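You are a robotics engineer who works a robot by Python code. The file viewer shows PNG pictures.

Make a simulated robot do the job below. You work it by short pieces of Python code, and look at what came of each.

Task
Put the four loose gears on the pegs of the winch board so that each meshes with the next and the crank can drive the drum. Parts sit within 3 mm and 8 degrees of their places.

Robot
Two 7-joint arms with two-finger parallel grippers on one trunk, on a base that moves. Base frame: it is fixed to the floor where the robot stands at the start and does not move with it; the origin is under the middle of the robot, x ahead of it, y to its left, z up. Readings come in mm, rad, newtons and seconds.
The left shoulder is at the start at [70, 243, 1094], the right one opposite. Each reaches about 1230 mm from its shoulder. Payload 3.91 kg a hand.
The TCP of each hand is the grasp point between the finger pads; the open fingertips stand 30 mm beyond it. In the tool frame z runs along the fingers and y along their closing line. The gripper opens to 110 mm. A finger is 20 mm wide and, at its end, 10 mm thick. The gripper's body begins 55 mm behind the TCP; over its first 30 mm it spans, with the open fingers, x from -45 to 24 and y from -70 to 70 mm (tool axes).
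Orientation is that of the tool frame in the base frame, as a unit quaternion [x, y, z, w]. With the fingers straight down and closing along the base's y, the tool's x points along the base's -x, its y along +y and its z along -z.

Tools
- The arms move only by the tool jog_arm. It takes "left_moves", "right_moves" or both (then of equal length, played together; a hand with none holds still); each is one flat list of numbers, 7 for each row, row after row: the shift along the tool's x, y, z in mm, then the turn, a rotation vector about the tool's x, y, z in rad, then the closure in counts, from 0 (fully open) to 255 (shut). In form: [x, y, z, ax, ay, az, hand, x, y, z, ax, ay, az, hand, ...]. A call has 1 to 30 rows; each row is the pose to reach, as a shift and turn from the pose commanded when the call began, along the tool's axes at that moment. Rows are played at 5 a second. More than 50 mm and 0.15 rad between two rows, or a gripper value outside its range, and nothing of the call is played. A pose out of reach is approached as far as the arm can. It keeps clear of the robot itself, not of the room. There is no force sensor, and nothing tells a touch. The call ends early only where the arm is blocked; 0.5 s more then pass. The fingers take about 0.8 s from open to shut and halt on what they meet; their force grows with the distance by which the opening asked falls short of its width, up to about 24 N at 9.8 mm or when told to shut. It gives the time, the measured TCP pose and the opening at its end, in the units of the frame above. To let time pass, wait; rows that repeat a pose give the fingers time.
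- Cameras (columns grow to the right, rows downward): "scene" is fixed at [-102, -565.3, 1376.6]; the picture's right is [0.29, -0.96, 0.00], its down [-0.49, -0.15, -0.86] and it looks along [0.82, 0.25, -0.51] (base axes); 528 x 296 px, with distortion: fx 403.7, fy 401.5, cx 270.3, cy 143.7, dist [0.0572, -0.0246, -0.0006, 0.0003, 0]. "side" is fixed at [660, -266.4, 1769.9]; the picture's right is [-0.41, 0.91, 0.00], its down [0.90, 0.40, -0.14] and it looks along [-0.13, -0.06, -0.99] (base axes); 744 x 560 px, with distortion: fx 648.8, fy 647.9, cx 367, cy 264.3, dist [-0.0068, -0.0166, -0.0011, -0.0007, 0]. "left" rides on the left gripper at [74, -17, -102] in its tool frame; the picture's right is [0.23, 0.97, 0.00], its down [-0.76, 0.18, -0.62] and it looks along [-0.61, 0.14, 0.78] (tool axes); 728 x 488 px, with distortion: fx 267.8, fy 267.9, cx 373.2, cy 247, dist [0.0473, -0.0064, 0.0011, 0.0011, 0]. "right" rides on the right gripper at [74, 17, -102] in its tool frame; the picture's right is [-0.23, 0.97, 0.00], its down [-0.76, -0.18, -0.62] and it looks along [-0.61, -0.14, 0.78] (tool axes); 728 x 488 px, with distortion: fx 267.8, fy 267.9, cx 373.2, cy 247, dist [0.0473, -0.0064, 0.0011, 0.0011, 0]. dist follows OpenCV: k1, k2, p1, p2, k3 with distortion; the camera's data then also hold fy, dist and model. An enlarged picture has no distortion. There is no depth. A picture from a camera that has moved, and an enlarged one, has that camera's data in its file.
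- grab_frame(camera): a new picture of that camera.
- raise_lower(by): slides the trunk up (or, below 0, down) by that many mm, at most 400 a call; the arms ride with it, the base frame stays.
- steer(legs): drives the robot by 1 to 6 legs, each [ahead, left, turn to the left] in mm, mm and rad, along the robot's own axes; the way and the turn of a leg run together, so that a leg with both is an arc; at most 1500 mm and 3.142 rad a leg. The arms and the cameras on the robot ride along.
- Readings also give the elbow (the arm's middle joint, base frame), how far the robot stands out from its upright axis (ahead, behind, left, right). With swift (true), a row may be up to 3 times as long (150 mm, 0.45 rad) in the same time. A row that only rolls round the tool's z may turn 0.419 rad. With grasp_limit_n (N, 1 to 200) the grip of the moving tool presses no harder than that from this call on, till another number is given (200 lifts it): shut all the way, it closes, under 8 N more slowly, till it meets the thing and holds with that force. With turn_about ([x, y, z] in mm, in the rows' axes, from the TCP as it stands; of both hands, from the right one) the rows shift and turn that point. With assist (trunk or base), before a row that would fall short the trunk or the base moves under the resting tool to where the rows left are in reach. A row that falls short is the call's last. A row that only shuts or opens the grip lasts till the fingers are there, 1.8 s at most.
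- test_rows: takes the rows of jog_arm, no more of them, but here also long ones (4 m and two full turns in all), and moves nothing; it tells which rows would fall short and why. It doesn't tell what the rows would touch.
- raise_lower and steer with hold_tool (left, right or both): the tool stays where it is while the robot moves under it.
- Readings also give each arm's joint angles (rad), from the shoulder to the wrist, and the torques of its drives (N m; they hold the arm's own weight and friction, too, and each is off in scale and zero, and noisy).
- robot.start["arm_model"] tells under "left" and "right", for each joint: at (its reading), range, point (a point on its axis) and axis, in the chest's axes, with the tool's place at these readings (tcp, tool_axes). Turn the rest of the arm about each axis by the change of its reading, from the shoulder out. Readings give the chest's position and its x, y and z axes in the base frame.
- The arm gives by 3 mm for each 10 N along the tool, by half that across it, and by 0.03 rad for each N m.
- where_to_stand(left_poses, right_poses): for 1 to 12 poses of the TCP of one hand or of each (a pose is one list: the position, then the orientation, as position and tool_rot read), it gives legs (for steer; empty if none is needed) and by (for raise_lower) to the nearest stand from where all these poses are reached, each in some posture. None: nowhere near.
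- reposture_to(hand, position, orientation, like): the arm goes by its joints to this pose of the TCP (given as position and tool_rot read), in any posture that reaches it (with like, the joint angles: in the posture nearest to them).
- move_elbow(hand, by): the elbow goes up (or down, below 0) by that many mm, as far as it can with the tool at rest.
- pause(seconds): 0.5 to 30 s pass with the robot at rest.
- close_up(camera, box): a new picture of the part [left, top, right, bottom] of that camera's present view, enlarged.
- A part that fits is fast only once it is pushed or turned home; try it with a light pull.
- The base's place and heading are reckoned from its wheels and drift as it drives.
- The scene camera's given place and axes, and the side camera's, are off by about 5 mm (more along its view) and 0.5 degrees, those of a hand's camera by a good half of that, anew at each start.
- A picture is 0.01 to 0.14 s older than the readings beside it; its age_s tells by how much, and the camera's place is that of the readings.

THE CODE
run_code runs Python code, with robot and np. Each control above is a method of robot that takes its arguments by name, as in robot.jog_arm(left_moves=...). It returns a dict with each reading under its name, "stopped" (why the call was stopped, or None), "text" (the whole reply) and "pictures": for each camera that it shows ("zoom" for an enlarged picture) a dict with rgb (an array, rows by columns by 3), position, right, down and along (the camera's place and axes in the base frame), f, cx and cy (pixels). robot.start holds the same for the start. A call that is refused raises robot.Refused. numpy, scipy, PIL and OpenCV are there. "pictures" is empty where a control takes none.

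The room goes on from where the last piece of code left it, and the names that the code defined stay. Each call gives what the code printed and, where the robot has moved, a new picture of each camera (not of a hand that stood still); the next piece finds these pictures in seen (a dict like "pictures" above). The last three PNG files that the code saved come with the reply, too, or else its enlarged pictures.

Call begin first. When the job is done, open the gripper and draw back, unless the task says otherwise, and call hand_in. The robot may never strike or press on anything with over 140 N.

Request:
begin()

```text
The code runs in /workdir/runs/start0.
t: 0.0
left_position: [718.1, -31.2, 1095.7]
left_tool_rot: [0.0, 1.0, 0.001, -0.001]
left_width: 109.9
left_joint angles: [1.593, 0.408, -1.223, 1.758, -1.485, 1.913, -1.775]
left_joint torques: [49.85, 0.04, 18.57, -5.68, 0.44, 0.32, 0.05]
left_elbow: [580.7, 426.2, 1117.9]
right_position: [473.1, -655.8, 1105.9]
right_tool_rot: [0.001, 1.0, 0.001, 0.0]
right_width: 109.9
right_joint angles: [-1.114, 1.435, 1.597, 2.051, 1.744, -2.019, 0.382]
right_joint torques: [9.92, 23.19, 20.15, 1.06, 0.06, -0.05, 0.13]
right_elbow: [37.6, -781.6, 1080.6]
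trunk travel left (down, up): [-539.0, 401.0]
robot x, y, heading: [1.3, 0.4, -0.001]
stands out: [773.0, 270.0, 506.0, 864.0]
chest position: [8.0, -4.0, 1093.1]
chest axes: [[1.0, 0.0, -0.0074], [0.0, 1.0, 0.0041], [0.0074, -0.0041, 1.0]]
at 0 s; pictures: scene, right, left, side
```

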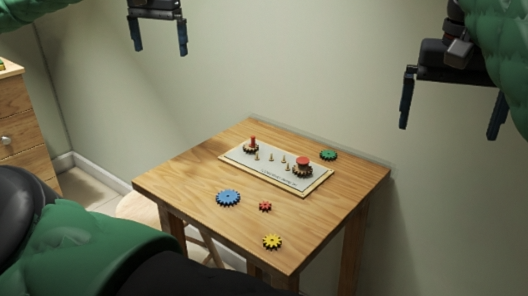

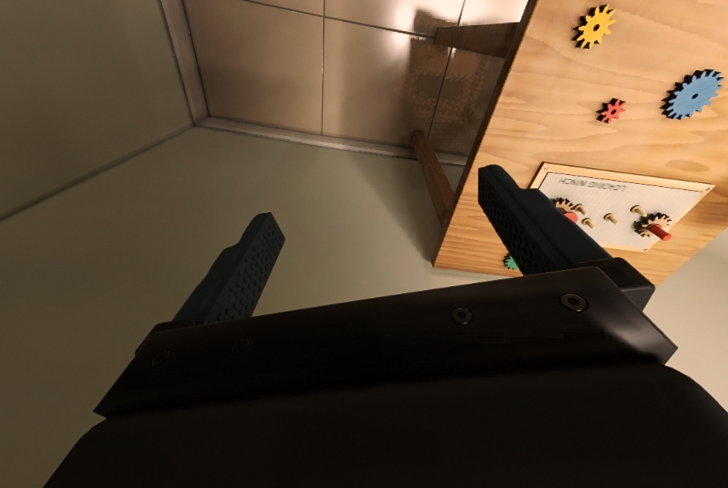

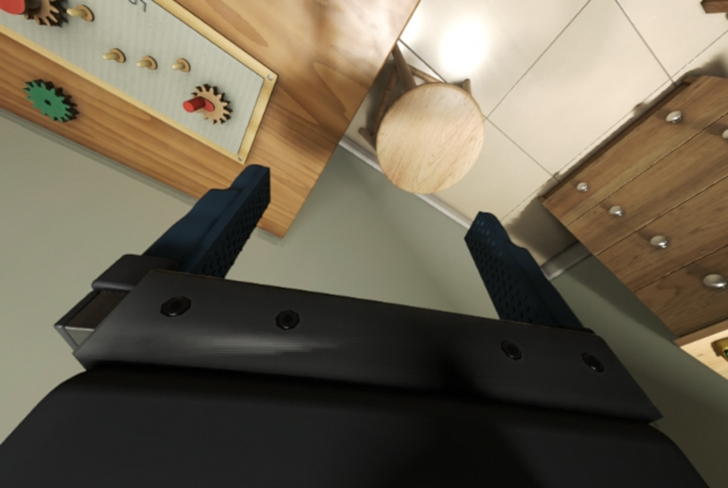

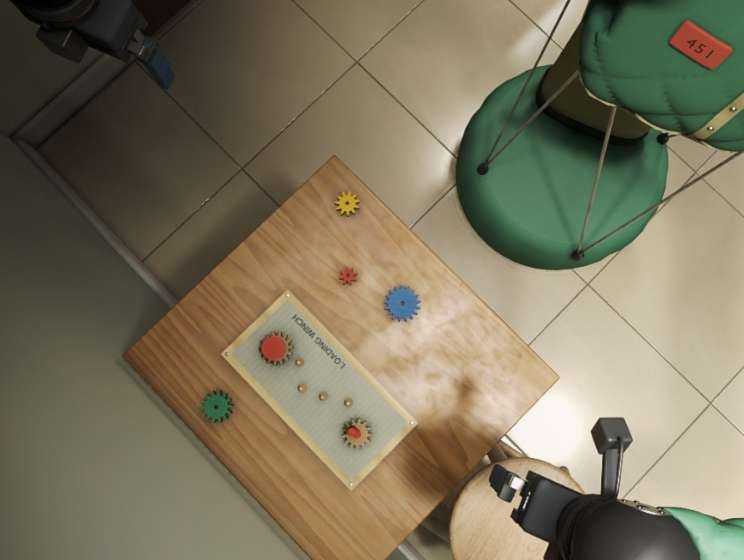

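```python
print(robot.start.keys())
print(robot.start['text'])
import json
print(robot.start['arm_model'])
for k,v in robot.start['pictures'].items():
    print(k,{a:(b if a!='rgb' else b.shape) for a,b in v.items()})
r=robot.close_up(camera='side',box=[220,290,420,490])
print(r['text'])
z1=r['pictures']['zoom']
print({a:(b if a!='rgb' else b.shape) for a,b in z1.items()})
r=robot.close_up(camera='side',box=[300,180,450,330]); z2=r['pictures']['zoom']
r=robot.close_up(camera='scene',box=[205,115,355,215]); z3=r['pictures']['zoom']
```

```text
dict_keys(['stopped', 'text', 't', 'left_position', 'left_tool_rot', 'left_width', 'left_joint angles', 'left_joint torques', 'left_elbow', 'right_position', 'right_tool_rot', 'right_width', 'right_joint angles', 'right_joint torques', 'right_elbow', 'trunk travel left (down, up)', 'robot x, y, heading', 'stands out', 'chest position', 'chest axes', 'pictures', 'arm_model'])
t: 0.0
left_position: [718.1, -31.2, 1095.7]
left_tool_rot: [0.0, 1.0, 0.001, -0.001]
left_width: 109.9
left_joint angles: [1.593, 0.408, -1.223, 1.758, -1.485, 1.913, -1.775]
left_joint torques: [49.85, 0.04, 18.57, -5.68, 0.44, 0.32, 0.05]
left_elbow: [580.7, 426.2, 1117.9]
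right_position: [473.1, -655.8, 1105.9]
right_tool_rot: [0.001, 1.0, 0.001, 0.0]
right_width: 109.9
right_joint angles: [-1.114, 1.435, 1.597, 2.051, 1.744, -2.019, 0.382]
right_joint torques: [9.92, 23.19, 20.15, 1.06, 0.06, -0.05, 0.13]
right_elbow: [37.6, -781.6, 1080.6]
trunk travel left (down, up): [-539.0, 401.0]
robot x, y, heading: [1.3, 0.4, -0.001]
stands out: [773.0, 270.0, 506.0, 864.0]
chest position: [8.0, -4.0, 1093.1]
chest axes: [[1.0, 0.0, -0.0074], [0.0, 1.0, 0.0041], [0.0074, -0.0041, 1.0]]
{'left': {'at': [1.59383, 0.40788, -1.22313, 1.75755, -1.4858, 1.91271, -1.7743], 'range': [[-1.15192, 2.96706], [-0.40143, 2.56563], [-2.56563, 2.56563], [0.03491, 2.51327], [-2.86234, 2.86234], [-2.00713, 2.00713], [-3.00197, 3.00197]], 'point': [[61.9, 160.3, 0.5], [61.9, 247.0, 0.2], [210.7, 311.3, 4.5], [571.5, 429.5, 27.7], [637.2, 291.0, 86.1], [700.2, -21.4, 203.0], [701.0, -21.7, 148.0]], 'axis': [[0.0, -1.0, 0.0041], [-0.0305, 0.0041, 0.9995], [-0.9176, -0.3967, -0.0264], [0.1637, -0.3166, -0.9343], [-0.1857, 0.9203, -0.3444], [0.9793, 0.2021, 0.0122], [-0.0139, 0.007, 0.9999]], 'slides': [False, False, False, False, False, False, False], 'tcp': [702.8, -22.7, 13.0], 'tool_axes': [[-0.9999, -0.0001, -0.0139], [0.0, 1.0, -0.007], [0.0139, -0.007, -0.9999]]}, 'right': {'at': [-1.11265, 1.43449, 1.59767, 2.05076, 1.74358, -2.01917, 0.38153], 'range': [[-1.15192, 2.96706], [-0.40143, 2.56563], [-2.56563, 2.56563], [0.03491, 2.51327], [-2.86234, 2.86234], [-2.00713, 2.00713], [-3.00197, 3.00197]], 'point': [[61.9, -151.4, 1.8], [61.9, -238.0, 2.2], [42.1, -398.8, -7.1], [28.5, -778.9, -11.2], [172.1, -759.7, 65.6], [454.0, -644.8, 215.8], [454.8, -645.2, 160.8]], 'axis': [[0.0, -1.0, 0.0041], [-0.4489, 0.0037, 0.8936], [-0.1215, -0.9909, -0.057], [-0.4726, 0.0073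, 0.8812], [0.8304, 0.3387, 0.4425], [0.3721, -0.9281, 0.0122], [0.0139, -0.0076, -0.9999]], 'slides': [False, False, False, False, False, False, False], 'tcp': [456.6, -646.2, 25.9], 'tool_axes': [[-0.9999, 0.0001, -0.0139], [0.0002, 1.0, -0.0076], [0.0139, -0.0076, -0.9999]]}}
scene {'position': array([-102. , -565.3, 1376.6]), 'right': array([ 0.2946, -0.9556,  0.    ]), 'down': array([-0.487 , -0.1501, -0.8604]), 'along': array([ 0.8222,  0.2535, -0.5096]), 'f': 403.7, 'cx': 270.3, 'cy': 143.7, 'fy': 401.5, 'dist': array([ 0.0572, -0.0246, -0.0006,  0.0003,  0.    ]), 'model': 'radial', 'age_s': 0.131, 'rgb': (296, 528, 3)}
right {'position': array([ 399.3, -638.9, 1209.1]), 'right': array([ 0.2279,  0.9737, -0.0015]), 'down': array([ 0.7619, -0.1774,  0.6229]), 'along': array([ 0.6063, -0.143 , -0.7822]), 'f': 267.8, 'cx': 373.2, 'cy': 247.0, 'fy': 267.9, 'dist': array([ 0.0473, -0.0064,  0.0011,  0.0011,  0.    ]), 'model': 'radial', 'age_s': 0.099, 'rgb': (488, 728, 3)}
left {'position': array([ 645.5,  -49. , 1196.3]), 'right': array([-0.2275,  0.9737,  0.0019]), 'down': array([0.7636, 0.1771, 0.621 ]), 'along': array([ 0.6044,  0.1427, -0.7839]), 'f': 267.8, 'cx': 373.2, 'cy': 247.0, 'fy': 267.9, 'dist': array([ 0.0473, -0.0064,  0.0011,  0.0011,  0.    ]), 'model': 'radial', 'age_s': 0.135, 'rgb': (488, 728, 3)}
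side {'position': array([ 660. , -266.4, 1769.9]), 'right': array([-0.4081,  0.9129,  0.    ]), 'down': array([ 0.9042,  0.4043, -0.1378]), 'along': array([-0.1258, -0.0562, -0.9905]), 'f': 648.8, 'cx': 367.0, 'cy': 264.3, 'fy': 647.9, 'dist': array([-0.0068, -0.0166, -0.0011, -0.0007,  0.    ]), 'model': 'radial', 'age_s': 0.104, 'rgb': (560, 744, 3)}
2.81 times; it has an f, cx and cy of its own
{'position': array([ 660. , -266.4, 1769.9]), 'right': array([-0.4081,  0.9129,  0.    ]), 'down': array([ 0.9042,  0.4043, -0.1378]), 'along': array([-0.1258, -0.0562, -0.9905]), 'f': 1822.7, 'cx': 503.9, 'cy': -72.4, 'age_s': 0.104, 'rgb': (564, 744, 3)}
at 0 s; pictures: 002_zoom.png, 003_zoom.png, 004_zoom.png
```

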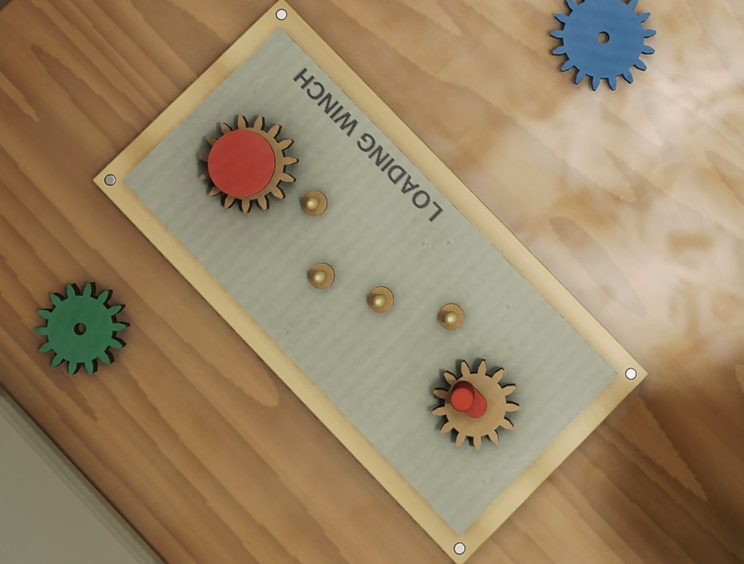

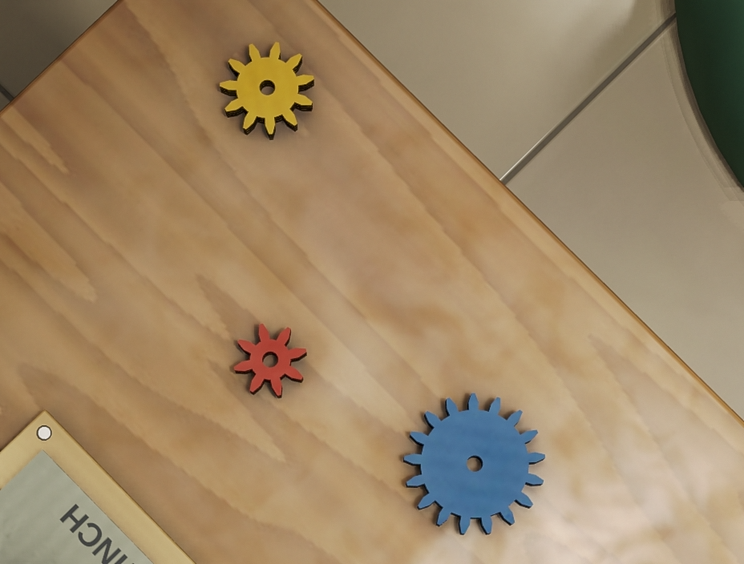

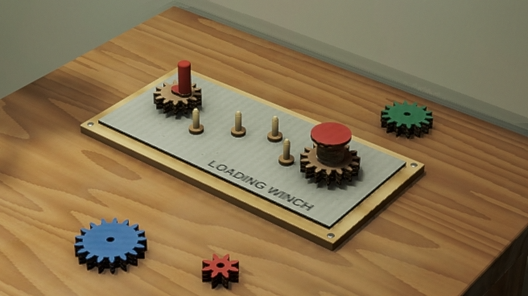

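```python
from PIL import Image
import cv2
def zoom(cam,box):
    return robot.close_up(camera=cam,box=box)['pictures']['zoom']
za=zoom('side',[245,320,369,413])
zb=zoom('side',[275,365,399,458])
zc=zoom('scene',[235,128,323,184])
for z in (za,zb,zc): print({a:(b if a!='rgb' else b.shape) for a,b in z.items()})
```

```text
{'position': array([ 660. , -266.4, 1769.9]), 'right': array([-0.4081,  0.9129,  0.    ]), 'down': array([ 0.9042,  0.4043, -0.1378]), 'along': array([-0.1258, -0.0562, -0.9905]), 'f': 3888.9, 'cx': 731.6, 'cy': -331.9, 'age_s': 0.104, 'rgb': (564, 744, 3)}
{'position': array([ 660. , -266.4, 1769.9]), 'right': array([-0.4081,  0.9129,  0.    ]), 'down': array([ 0.9042,  0.4043, -0.1378]), 'along': array([-0.1258, -0.0562, -0.9905]), 'f': 3886.3, 'cx': 551.6, 'cy': -601.9, 'age_s': 0.104, 'rgb': (564, 744, 3)}
{'position': array([-102. , -565.3, 1376.6]), 'right': array([ 0.2946, -0.9556,  0.    ]), 'down': array([-0.487 , -0.1501, -0.8604]), 'along': array([ 0.8222,  0.2535, -0.5096]), 'f': 2123.6, 'cx': 218.3, 'cy': 82.9, 'age_s': 0.131, 'rgb': (296, 528, 3)}
at 0 s; pictures: 005_zoom.png, 006_zoom.png, 007_zoom.png
```

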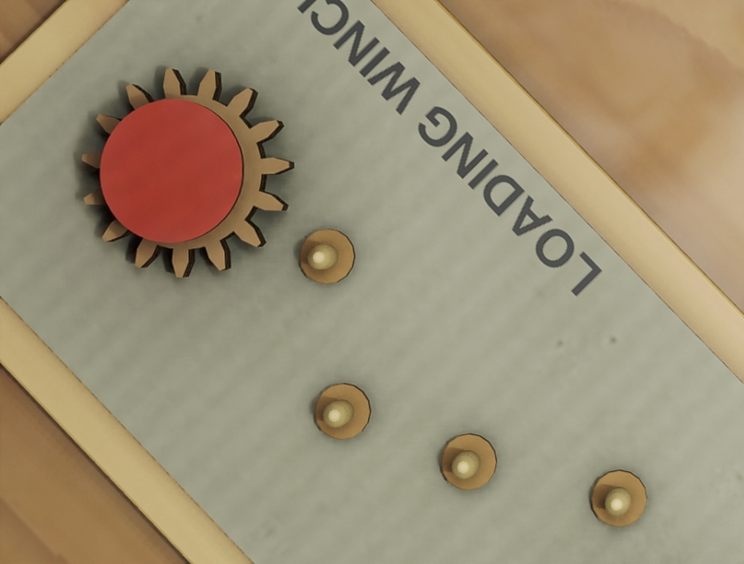

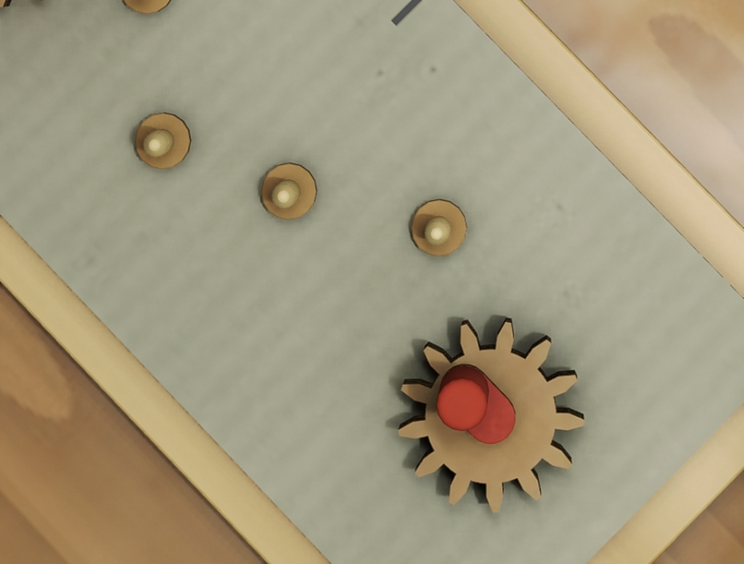

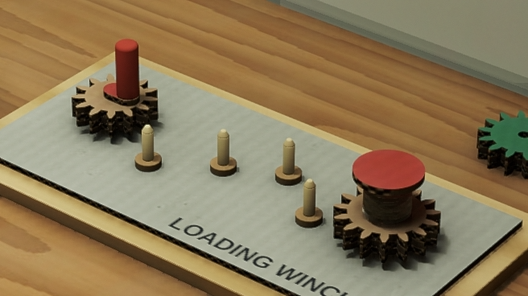

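```python
def ray(p,u,v):
    f=p['f']; fy=p.get('fy',f)
    if 'dist' in p and p['dist'] is not None:
        K=np.array([[f,0,p['cx']],[0,fy,p['cy']],[0,0,1.]])
        x,y=cv2.undistortPoints(np.array([[[u,v]]],float),K,np.array(p['dist'],float))[0,0]
    else:
        x=(u-p['cx'])/f; y=(v-p['cy'])/fy
    d=p['along']+x*p['right']+y*p['down']
    return np.array(p['position'],float),d/np.linalg.norm(d)
def proj(p,X):
    X=np.atleast_2d(X)-p['position']
    z=X@p['along']; x=X@p['right']/z; y=X@p['down']/z
    if 'dist' in p and p['dist'] is not None:
        k1,k2,p1,p2,k3=p['dist']; r2=x*x+y*y; s=1+k1*r2+k2*r2**2+k3*r2**3
        x,y=x*s+2*p1*x*y+p2*(r2+2*x*x), y*s+p1*(r2+2*y*y)+2*p2*x*y
    return np.stack([p['cx']+p['f']*x,p['cy']+p.get('fy',p['f'])*y],-1)
def onz(p,u,v,z):
    o,d=ray(p,u,v); return o+d*(z-o[2])/d[2]
def tri(*rs):
    A=np.zeros((3,3));b=np.zeros(3)
    for o,d in rs:
        M=np.eye(3)-np.outer(d,d);A+=M;b+=M@o
    X=np.linalg.solve(A,b)
    return X,[float(np.linalg.norm(np.cross(X-o,d))) for o,d in rs]
np.set_printoptions(precision=2,suppress=True,linewidth=150)
sb=[(327,256),(343,411),(469,462),(619,498)]; st=[(321,257),(336,414),(464,466),(617,502)]
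cb=[(309,216),(288,174),(223,165),(148,160)]; ct=[(310,181),(289,141),(224,131),(147,127)]
for a,b in zip(sb,cb): print('collar',tri(ray(za,*a),ray(zc,*b)))
for a,b in zip(st,ct): print('tip',tri(ray(za,*a),ray(zc,*b)))
print('drumtop',tri(ray(za,171,171),ray(zc,389,169)))
print('cranktop',tri(ray(zb,462,404),ray(zc,127,43)))
print('blue',tri(ray(z2,475,463),ray(z3,111,240)))
print('red',tri(ray(z2,270,359),ray(z3,220,265)))
print('green',tri(ray(z1,80,328),ray(z3,407,116)))
print('screw',tri(ray(z1,281,14),ray(z3,331,236)),tri(ray(z1,110,180),ray(z3,414,165)),tri(ray(z1,631,374),ray(z3,90,125)))
```

```text
collar (array([ 712.05, -355.81,  805.05]), [3.6541028466578385, 3.654102846657957])
collar (array([ 744.39, -336.45,  805.12]), [3.631481081175123, 3.6314810811753713])
collar (array([ 743.02, -303.34,  805.01]), [3.6978576525964244, 3.6978576525966083])
collar (array([ 735.98, -266.45,  805.39]), [3.7320743586391756, 3.7320743586390552])
tip (array([ 711.89, -355.55,  825.03]), [3.97722289078624, 3.977222890786241])
tip (array([ 744.1 , -336.52,  824.48]), [3.810394632551936, 3.8103946325517466])
tip (array([ 742.76, -303.61,  825.05]), [3.9833019001670222, 3.9833019001672185])
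tip (array([ 735.49, -266.51,  825.  ]), [3.6709562731055017, 3.6709562731056002])
drumtop (array([ 707.04, -394.58,  842.18]), [3.623872535915419, 3.623872535915463])
cranktop (array([ 766.59, -245.58,  852.2 ]), [3.9338374219890393, 3.933837421989031])
blue (array([ 570.4 , -252.61,  801.33]), [3.934604608952314, 3.9346046089523496])
red (array([ 565.42, -343.76,  802.16]), [3.382172920807261, 3.382172920807323])
green (array([ 820.51, -440.68,  799.17]), [3.454221600896589, 3.454221600896647])
screw (array([ 628.84, -414.65,  798.54]), [3.517348975604438, 3.51734897560441]) (array([ 745.27, -459.98,  798.46]), [3.594073332957319, 3.5940733329574406]) (array([ 725.25, -168.73,  797.1 ]), [3.7356349848527834, 3.7356349848526547])
at 0 s; pictures: none, as the robot has not moved
```

```python
S=robot.start['pictures']['side']; C=robot.start['pictures']['scene']; R0=robot.start['pictures']['right']; L0=robot.start['pictures']['left']
print('corner near',tri(ray(S,335,155),ray(C,290,276),))
print('corner far right',tri(ray(S,124,356),ray(C,391,168),ray(R0,433,267)))
print('corner left',tri(ray(S,559,377),ray(C,132,181)))
print('corner far left',tri(ray(C,249,117),ray(L0,283,238)))
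for uv in [(22,140),(100,225),(170,297)]: print('wall floor',onz(S,*uv,0),onz(S,*uv,80))
for uv in [(198,126),(330,146),(460,165)]: print('wall floor R',onz(R0,*uv,0))
for uv in [(345,140),(470,215)]: print('wall floor L',onz(L0,*uv,0))
print('yellow',onz(z2,267,87,801))
zd=zoom('side',[170,365,294,458])
ze=zoom('side',[300,165,424,258])
zf=zoom('scene',[205,180,293,255])
```

```text
corner near (array([ 399.4 , -443.16,  787.96]), [5.024960616316001, 5.024960616315889])
corner far right (array([ 811.35, -603.04,  788.74]), [5.022471169590391, 5.8438368327749695, 3.472190448223992])
corner left (array([575.75,   5.85, 786.23]), [4.477439407514435, 4.477439407514431])
corner far left (array([ 989.11, -151.64,  782.33]), [6.788219233080128, 6.788219233080216])
wall floor [  509.61 -1405.39     0.  ] [  516.41 -1353.9     80.  ]
wall floor [  637.53 -1089.23     0.  ] [  638.55 -1052.04    80.  ]
wall floor [ 737.89 -821.79    0.  ] [ 734.37 -796.69   80.  ]
wall floor R [  541.15 -1425.67     0.  ]
wall floor R [ 737.73 -916.06    0.  ]
wall floor R [ 956.93 -360.92    0.  ]
wall floor L [1022.92  -83.39    0.  ]
wall floor L [1248.71  608.47    0.  ]
yellow [ 463.11 -387.68  801.  ]
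at 0 s; pictures: 008_zoom.png, 009_zoom.png, 010_zoom.png
```

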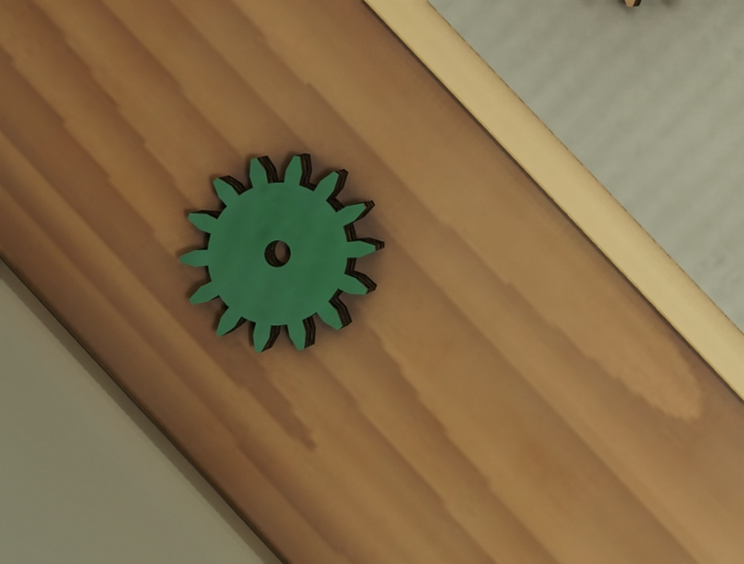

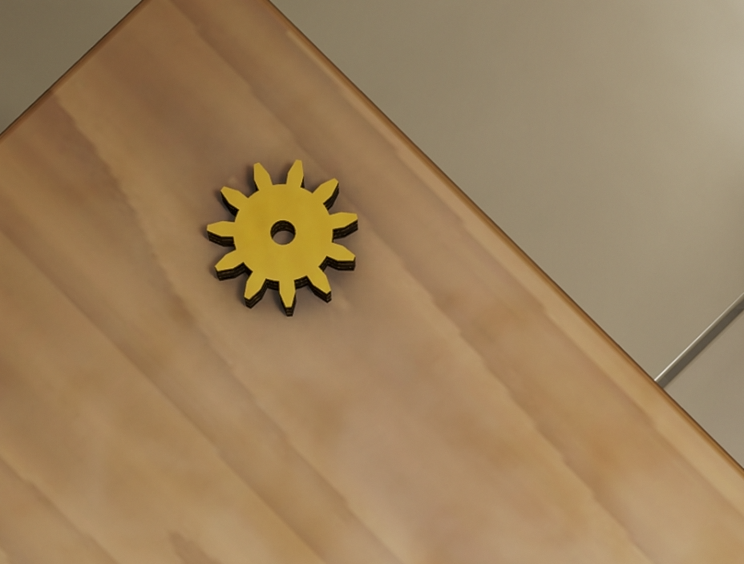

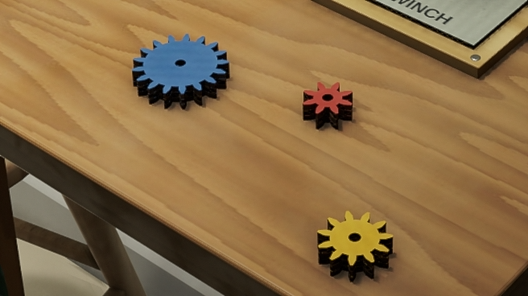

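```python
from scipy.spatial.transform import Rotation as Rot
ST=dict(robot.start)
GR={'right':0,'left':0}
def upd(r):
    for k,v in r.items():
        if k not in('pictures',): ST[k]=v
    if r.get('stopped'): print('STOPPED:',r['stopped'])
    return r
def pose(h='right',s=None):
    s=s or ST
    return np.array(s[h+'_position'],float),Rot.from_quat(s[h+'_tool_rot'])
def Rdown(xang,tilt=0):
    # tool x points at base angle xang (deg), fingers down; tilt about tool y
    a=np.radians(xang); x=np.array([np.cos(a),np.sin(a),0]); z=np.array([0,0,-1.]); y=np.cross(z,x)
    return Rot.from_matrix(np.c_[x,y,z])*Rot.from_euler('y',tilt,degrees=True)
def xang(R): 
    x=R.as_matrix()[:,0]; return np.degrees(np.arctan2(x[1],x[0]))%360
def cnt(w): return int(np.clip(round(255*(1-w/110.)),0,255))
def mkrows(h,pos,R,grip=None,step=35,astep=0.12,hold=0):
    p0,R0_=pose(h)
    d=R0_.inv().apply(np.array(pos,float)-p0); rv=(R0_.inv()*R).as_rotvec()
    n=int(max(1,np.ceil(np.linalg.norm(d)/step),np.ceil(np.linalg.norm(rv)/astep)))
    g=GR[h] if grip is None else grip
    rows=[list(d*i/n)+list(rv*i/n)+[g] for i in range(1,n+1)]
    rows+= [rows[-1]]*hold
    return rows
def goto(pos,R,h='right',grip=None,step=35,astep=0.12,hold=0,quiet=False,**kw):
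    rows=mkrows(h,pos,R,grip,step,astep,hold)
    assert len(rows)<=30,len(rows)
    if grip is not None: GR[h]=grip
    r=upd(robot.jog_arm(**{h+'_moves':[float(x) for row in rows for x in row]},**kw))
    p,Rm=pose(h)
    if not quiet: print(h,'at',p,'err',p-np.array(pos),'rot err deg',np.degrees((Rm*R.inv()).as_rotvec()),'w',ST[h+'_width'])
    return r
def test(pos,R,h='right'):
    rows=mkrows(h,pos,R)
    r=robot.test_rows(**{h+'_moves':[float(x) for row in rows for x in row]}); print(r['text'])
test([700,-340,950],Rdown(160))
test([712,-356,840],Rdown(83))
test([820,-440,820],Rdown(160))
test([744,-336,840],Rdown(230))
test([463,-388,820],Rdown(160))
```

```text
every row is in reach
every row is in reach
every row is in reach
every row is in reach
every row is in reach
at 0 s; pictures: scene, side
```

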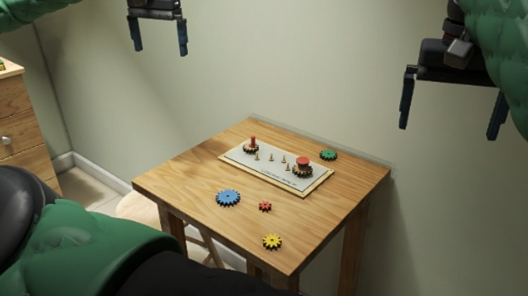

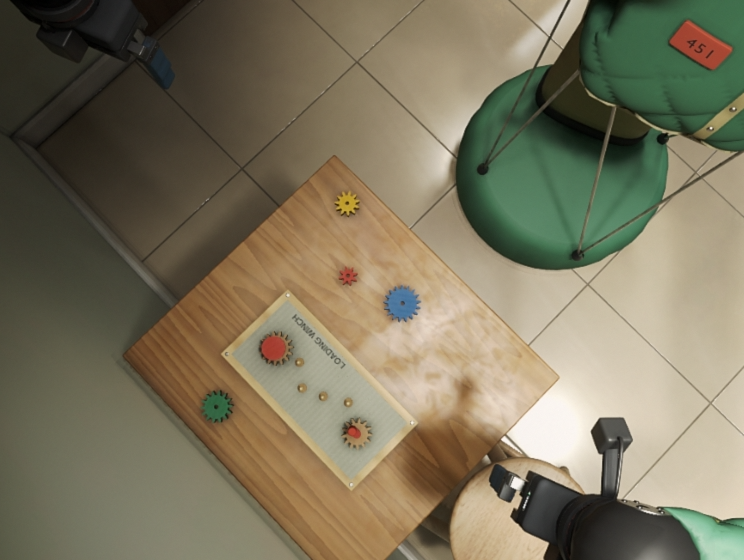

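```python
goto([700,-340,1000],Rdown(170))
r=goto([715,-325,925],Rdown(160),hold=2)
print(r['text'])
```

```text
right at [ 698.  -339.5 1001.7] err [-2.   0.5  1.7] rot err deg [-0.1   0.12  0.13] w 109.9
right at [ 715.9 -324.2  926.4] err [0.9 0.8 1.4] rot err deg [ 0.13  0.09 -0.04] w 109.9
t: 5.1
left_position: [718.0, -30.8, 1095.7]
left_tool_rot: [0.0, 1.0, 0.001, -0.001]
left_width: 109.9
left_joint angles: [1.592, 0.403, -1.216, 1.761, -1.489, 1.92, -1.766]
left_joint torques: [49.2, -0.1, 18.18, -5.4, 0.31, 0.33, -0.17]
left_elbow: [578.7, 422.0, 1117.2]
right_position: [715.9, -324.2, 926.4]
right_tool_rot: [0.174, 0.985, 0.001, -0.001]
right_width: 109.9
right_joint angles: [-0.908, 2.241, 0.771, 1.963, 1.852, -1.201, 1.201]
right_joint torques: [35.47, 19.89, 21.0, -2.78, 0.06, 0.02, 0.18]
right_elbow: [366.2, -651.1, 1292.9]
right joints allow a turn about the tool's z of: [1.92, -4.189]
trunk travel left (down, up): [-539.0, 401.0]
robot x, y, heading: [1.3, 0.4, -0.001]
stands out: [781.0, 270.0, 506.0, 753.0]
chest position: [10.8, -2.1, 1094.5]
chest axes: [[1.0, 0.0001, -0.0098], [-0.0001, 1.0, 0.0023], [0.0098, -0.0023, 0.9999]]
at 5 s; pictures: scene, right, side
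```

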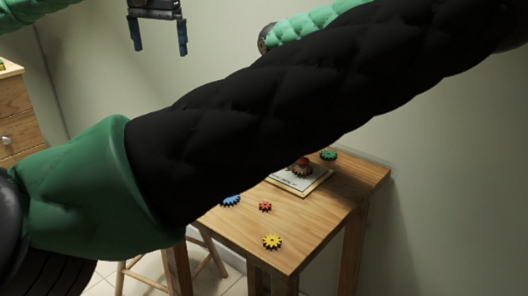

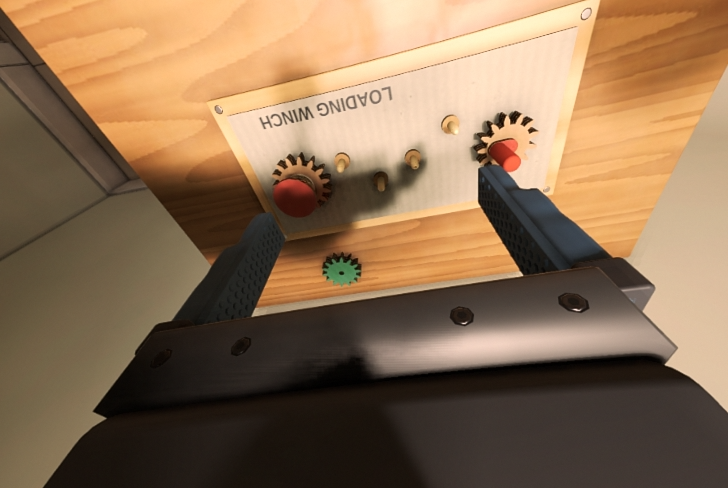

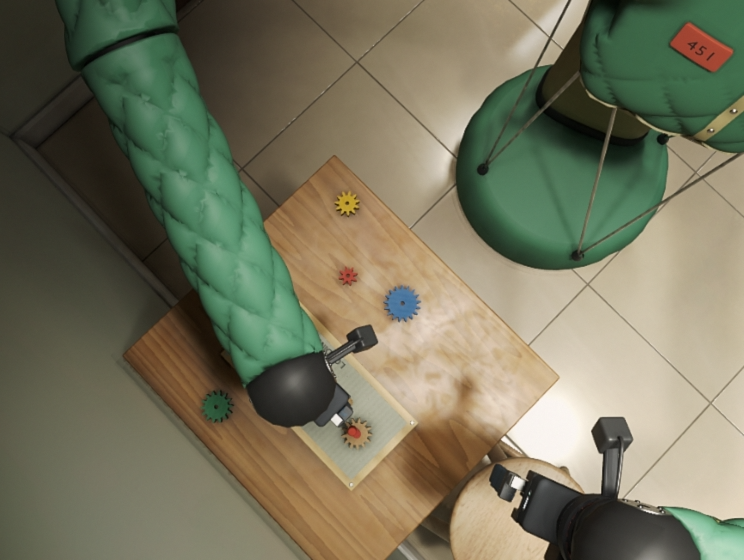

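```python
PEG=np.array([[712,-355.7,805],[744.3,-336.5,805],[743,-303.4,805],[735.8,-266.5,805.]])
VIEWS=[]
def zoomat(cam,X,half,base=None):
    p=base or robot.grab_frame(camera=cam)['pictures'][cam]
    u,v=proj(p,X)[0]
    H,W=p['rgb'].shape[:2]
    hw=half; hh=half*H/W
    u=np.clip(u,hw,W-hw); v=np.clip(v,hh,H-hh)
    return zoom(cam,[int(round(u-hw)),int(round(v-hh)),int(round(u+hw)),int(round(v+hh))])
def snap(X,half=100,cam='right'):
    p=robot.grab_frame(camera=cam)['pictures'][cam]
    z=zoomat(cam,X,half,p)
    return dict(full=p,z=z,st=dict(ST))
v=snap([735,-315,810],130); VIEWS.append(v)
print({a:(b if a!='rgb' else b.shape) for a,b in v['z'].items()})
for xa in (115,70):
    goto([735,-315,925],Rdown(xa),hold=3)
    v=snap([735,-315,810],130); VIEWS.append(v)
print(ST['text'])
```

```text
{'position': array([ 651.7, -283.1, 1028.6]), 'right': array([0.55, 0.84, 0.  ]), 'down': array([ 0.65, -0.43,  0.62]), 'along': array([ 0.52, -0.34, -0.78]), 'f': 758.3, 'cx': 302.0, 'cy': 468.2, 'age_s': 0.115, 'rgb': (485, 728, 3)}
right at [ 733.7 -315.   924.2] err [-1.3  0.  -0.8] rot err deg [-0.04  0.16 -0.09] w 109.9
right at [ 735.  -314.4  923.8] err [ 0.   0.6 -1.2] rot err deg [ 0.01 -0.41  0.05] w 109.9
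t: 9.4
left_position: [718.2, -31.2, 1095.5]
left_tool_rot: [0.0, 1.0, 0.001, -0.001]
left_width: 109.9
left_joint angles: [1.59, 0.403, -1.216, 1.761, -1.489, 1.92, -1.766]
left_joint torques: [50.02, 0.59, 18.6, -5.42, 0.46, 0.34, 0.0]
left_elbow: [582.0, 423.0, 1116.9]
right_position: [735.0, -314.4, 923.8]
right_tool_rot: [0.819, 0.574, 0.003, 0.002]
right_width: 109.9
right_joint angles: [-0.827, 2.36, 0.621, 1.923, 1.95, -1.073, 2.721]
right_joint torques: [37.61, 18.96, 19.76, -3.69, 0.0, -0.01, 0.14]
right_elbow: [382.6, -607.7, 1342.9]
right joints allow a turn about the tool's z of: [0.349, -5.76]
trunk travel left (down, up): [-539.0, 401.0]
robot x, y, heading: [1.3, 0.4, -0.001]
stands out: [805.0, 270.0, 506.0, 712.0]
chest position: [11.4, -2.4, 1093.0]
chest axes: [[0.9999, 0.0, -0.0102], [0.0, 1.0, 0.0022], [0.0102, -0.0022, 0.9999]]
at 9 s; pictures: scene, right, side, 021_zoom.png, 024_zoom.png, 027_zoom.png
```

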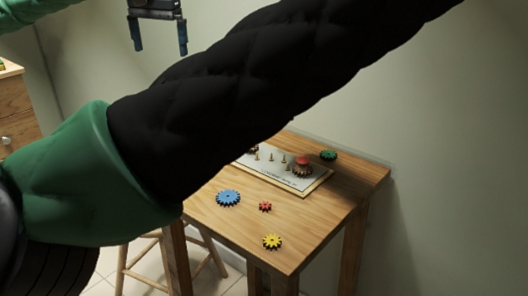

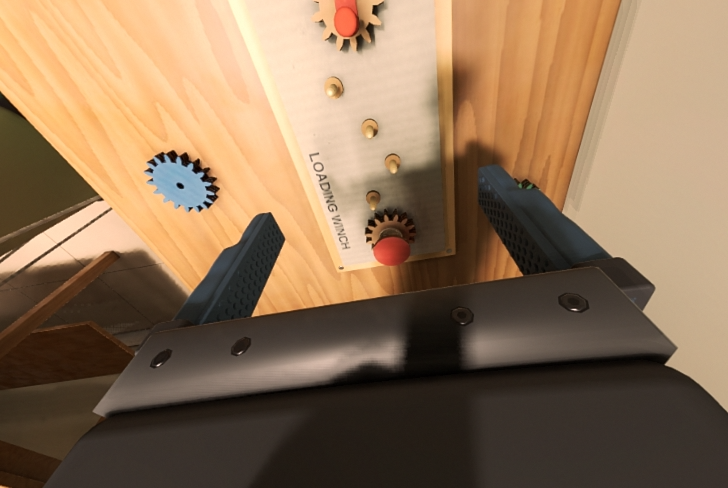

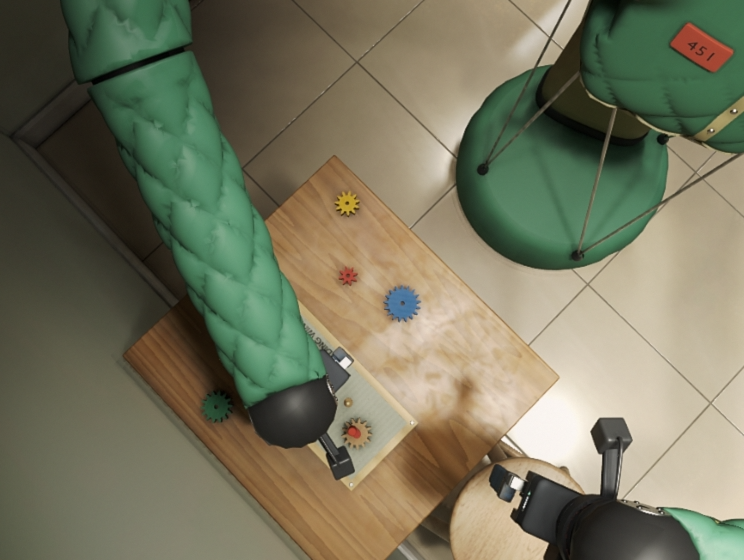

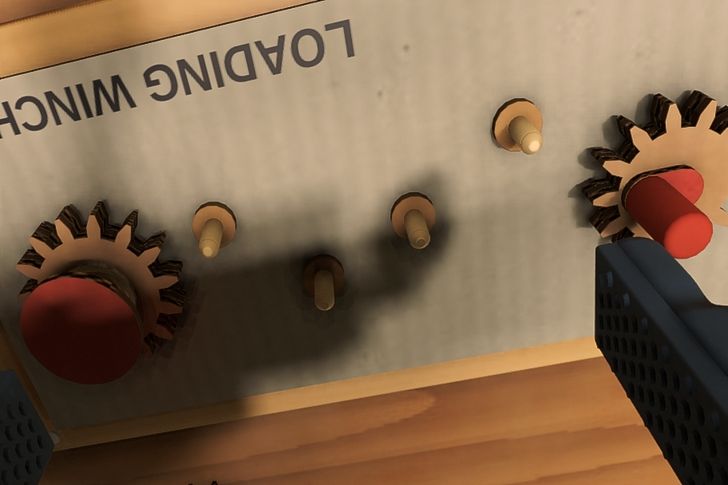

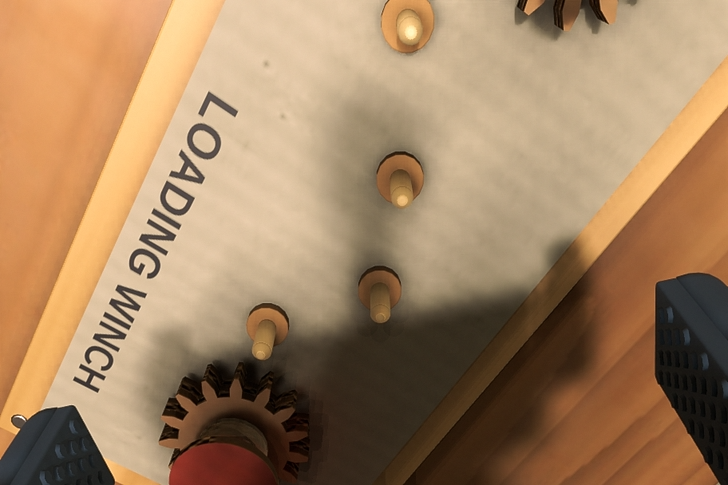

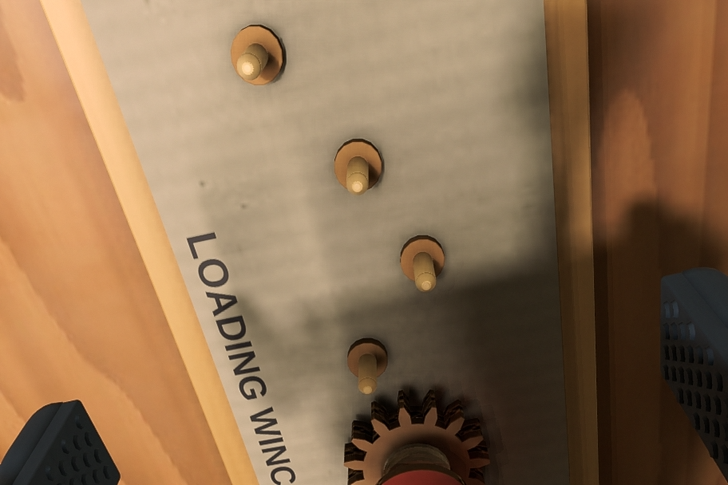

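```python
goto([735,-315,925],Rdown(160))
for pos,xa in (([745,-315,925],205),([750,-300,925],250),([740,-320,1000],180)):
    goto(pos,Rdown(xa),hold=3)
    v=snap([730,-315,810],130 if pos[2]<950 else 100); VIEWS.append(v)
```

```text
right at [ 736.5 -316.1  925.7] err [ 1.5 -1.1  0.7] rot err deg [0.15 0.21 0.08] w 109.9
right at [ 743.9 -313.2  924.9] err [-1.1  1.8 -0.1] rot err deg [-0.22 -0.05  0.07] w 109.9
right at [ 750.9 -300.4  925.4] err [ 0.9 -0.4  0.4] rot err deg [-0.13  0.19 -0.2 ] w 109.9
right at [ 740.8 -322.   999.3] err [ 0.8 -2.  -0.7] rot err deg [ 0.11 -0.23  0.  ] w 109.9
at 20 s; pictures: scene, right, side, 032_zoom.png, 035_zoom.png, 038_zoom.png
```

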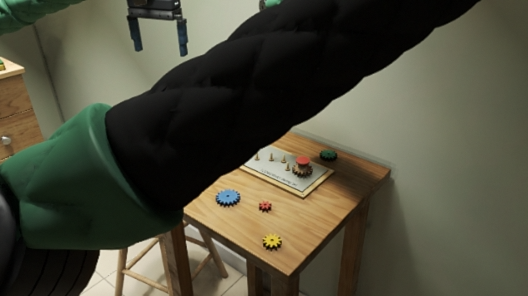

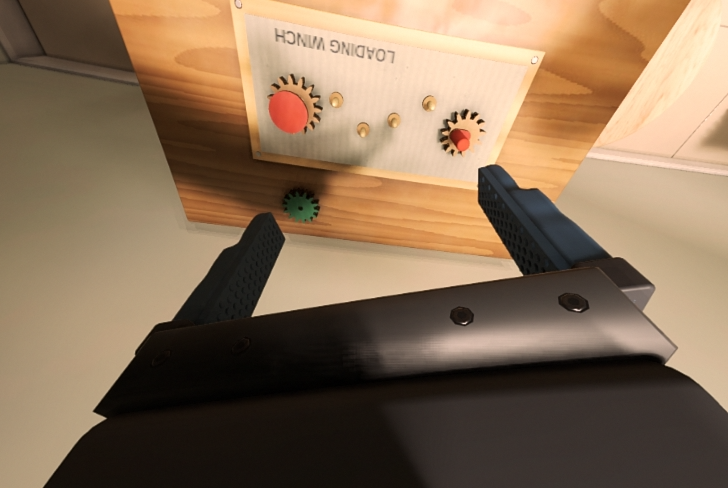

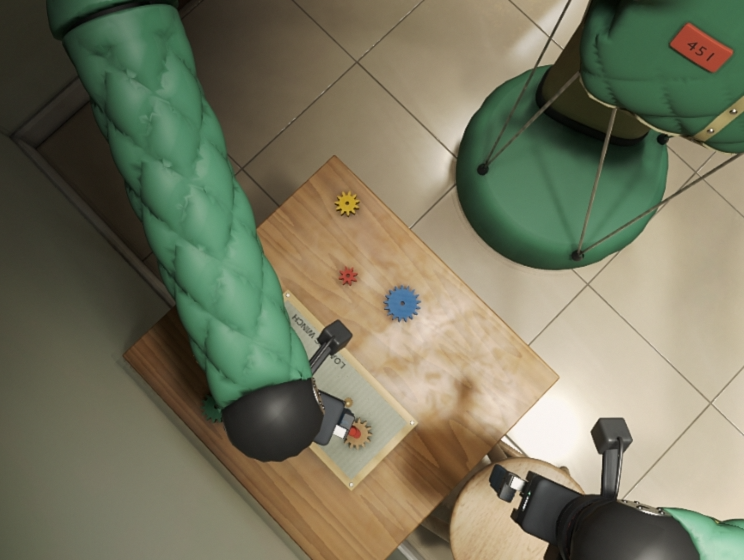

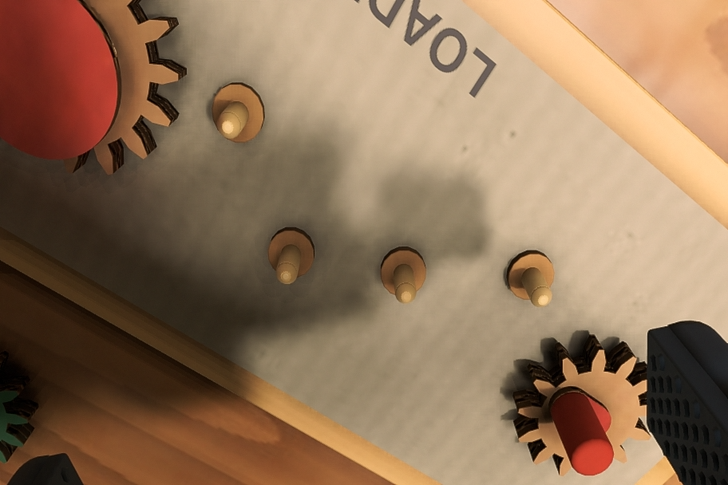

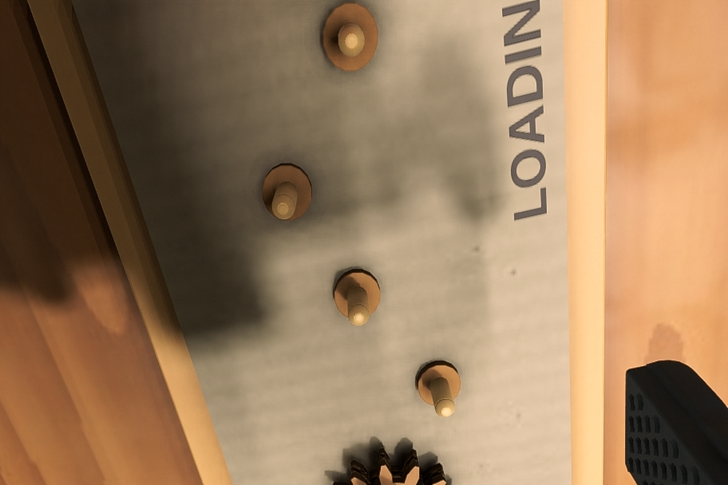

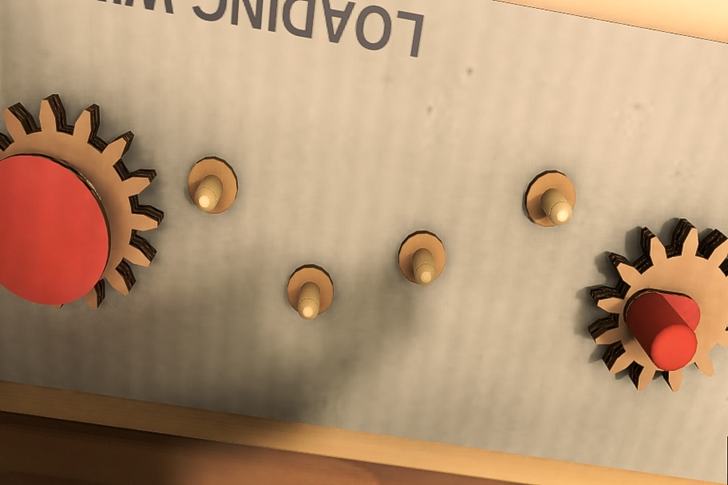

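```python
from scipy.optimize import least_squares
tips=[[(210,252),(325,305),(420,243),(532,145)],[(262,354),(380,318),(402,200),(410,33)],[(367,389),(427,285),(357,186),(247,68)],[(229,129),(286,278),(406,297),(543,298)],[(352,42),(283,209),(360,318),(446,410)],[(206,201),(308,311),(425,277),(562,213)]]
cols=[[(214,227),(323,278),(413,217),(518,126)],[(268,326),(380,290),(400,180),(407,24)],[(367,360),(422,260),(358,166),(257,56)],[(238,113),(291,253),(403,272),(531,277)],[(350,37),(287,192),(357,294),(438,384)],[(213,185),(310,291),(421,258),(550,199)]]
def camR(p):
    M=np.c_[p['right'],p['down'],p['along']]
    U,_,Vt=np.linalg.svd(M); return U@Vt
def corr(p,d):
    M=camR(p); q=dict(p)
    q['position']=np.array(p['position'])+M@d[:3]
    M2=M@Rot.from_rotvec(d[3:6]).as_matrix()
    q['right'],q['down'],q['along']=M2.T
    return q
def res(x):
    d=x[:6]; xy=x[6:14].reshape(4,2); zc_,zt=x[14:16]; out=[]
    for i,v in enumerate(VIEWS[:6]):
        q=corr(v['z'],d)
        out+=list((proj(q,np.c_[xy,[zt]*4])-np.array(tips[i])).ravel())
        out+=list((proj(q,np.c_[xy,[zc_]*4])-np.array(cols[i])).ravel())
    out+=list(d[:3]/3)+list(d[3:]/0.006)
    return np.array(out)
x0=np.r_[np.zeros(6),PEG[:,:2].ravel(),805,825]
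s=least_squares(res,x0)
print(s.x[:3],np.degrees(s.x[3:6]),s.x[6:14].reshape(4,2),s.x[14:])
print(res(s.x)[:-6].reshape(6,-1))
print(np.sqrt(np.diag(np.linalg.inv(s.jac.T@s.jac))))
print(np.linalg.norm(np.diff(s.x[6:14].reshape(4,2),axis=0),axis=1))
```

```text
[-1.59 -1.45 -0.05] [-0.36  0.73 -1.04] [[ 711.33 -354.39]
 [ 743.97 -334.36]
 [ 741.68 -300.62]
 [ 733.71 -263.09]] [795.97 815.28]
[[-0.99 -1.21  0.25 -0.93  0.99 -1.55  1.77  0.22  0.92 -1.21  0.84 -1.1   0.38 -0.15 -0.2  -0.64]
 [-2.59  0.1  -1.11 -0.99 -1.27  0.54 -1.08 -0.02 -2.26 -0.01 -2.1   0.34 -1.87 -0.66 -1.63 -1.84]
 [ 0.91 -0.33  0.28  0.26  1.24  0.75  1.26  0.86  0.62 -0.55  1.14  0.05  0.58  0.4  -0.07 -0.35]
 [ 1.37  1.61  1.16  0.46  0.65  1.23 -0.51  3.39  1.92  3.59  0.95  2.97  0.51  2.77 -0.58  0.76]
 [-0.34 -1.09 -0.15 -1.6  -1.3  -2.36 -0.15 -1.8   0.14 -0.78 -0.54 -0.85 -0.03 -0.61  0.83 -2.22]
 [-1.62  0.21 -0.17  0.66  1.14 -0.27  0.39  1.23 -0.88  0.73 -0.27  0.4   0.82 -0.1   0.46 -0.85]]
[0.39 1.86 2.35 0.   0.   0.   0.19 0.2  0.12 0.13 0.09 0.09 0.17 0.18 3.1  3.08]
[38.29 33.82 38.37]
at 20 s; pictures: none, as the robot has not moved
```

```python
Rt=[Rdown(160)*Rot.from_euler('y',25,degrees=True), Rdown(160)*Rot.from_euler('x',25,degrees=True), Rdown(160)*Rot.from_euler('x',-25,degrees=True)]
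for Rm in Rt:
    tgt=np.array([730,-315,805.])
    pos=tgt-Rm.apply([-35,-8,135])
    print(pos, Rm.apply([0,0,-200])+pos)
    goto(pos,Rm,hold=3)
    v=snap([730,-315,810],100); VIEWS.append(v)
```

```text
[ 756.54 -316.15  942.14] [ 835.97 -345.06 1123.4 ]
right at [ 755.  -314.6  940.5] err [-1.54  1.55 -1.64] rot err deg [-0.25  0.01  0.24] w 109.9
[ 719.1  -242.6   923.97] [ 748.01 -163.18 1105.23]
right at [ 718.4 -243.2  927.3] err [-0.7  -0.6   3.33] rot err deg [ 0.38  0.03 -0.31] w 109.9
[ 680.08 -349.83  930.73] [ 651.17 -429.26 1111.99]
right at [ 681.8 -349.5  929.4] err [ 1.72  0.33 -1.33] rot err deg [-0.19 -0.25  0.01] w 109.9
at 27 s; pictures: scene, right, side, 042_zoom.png, 045_zoom.png, 048_zoom.png
```

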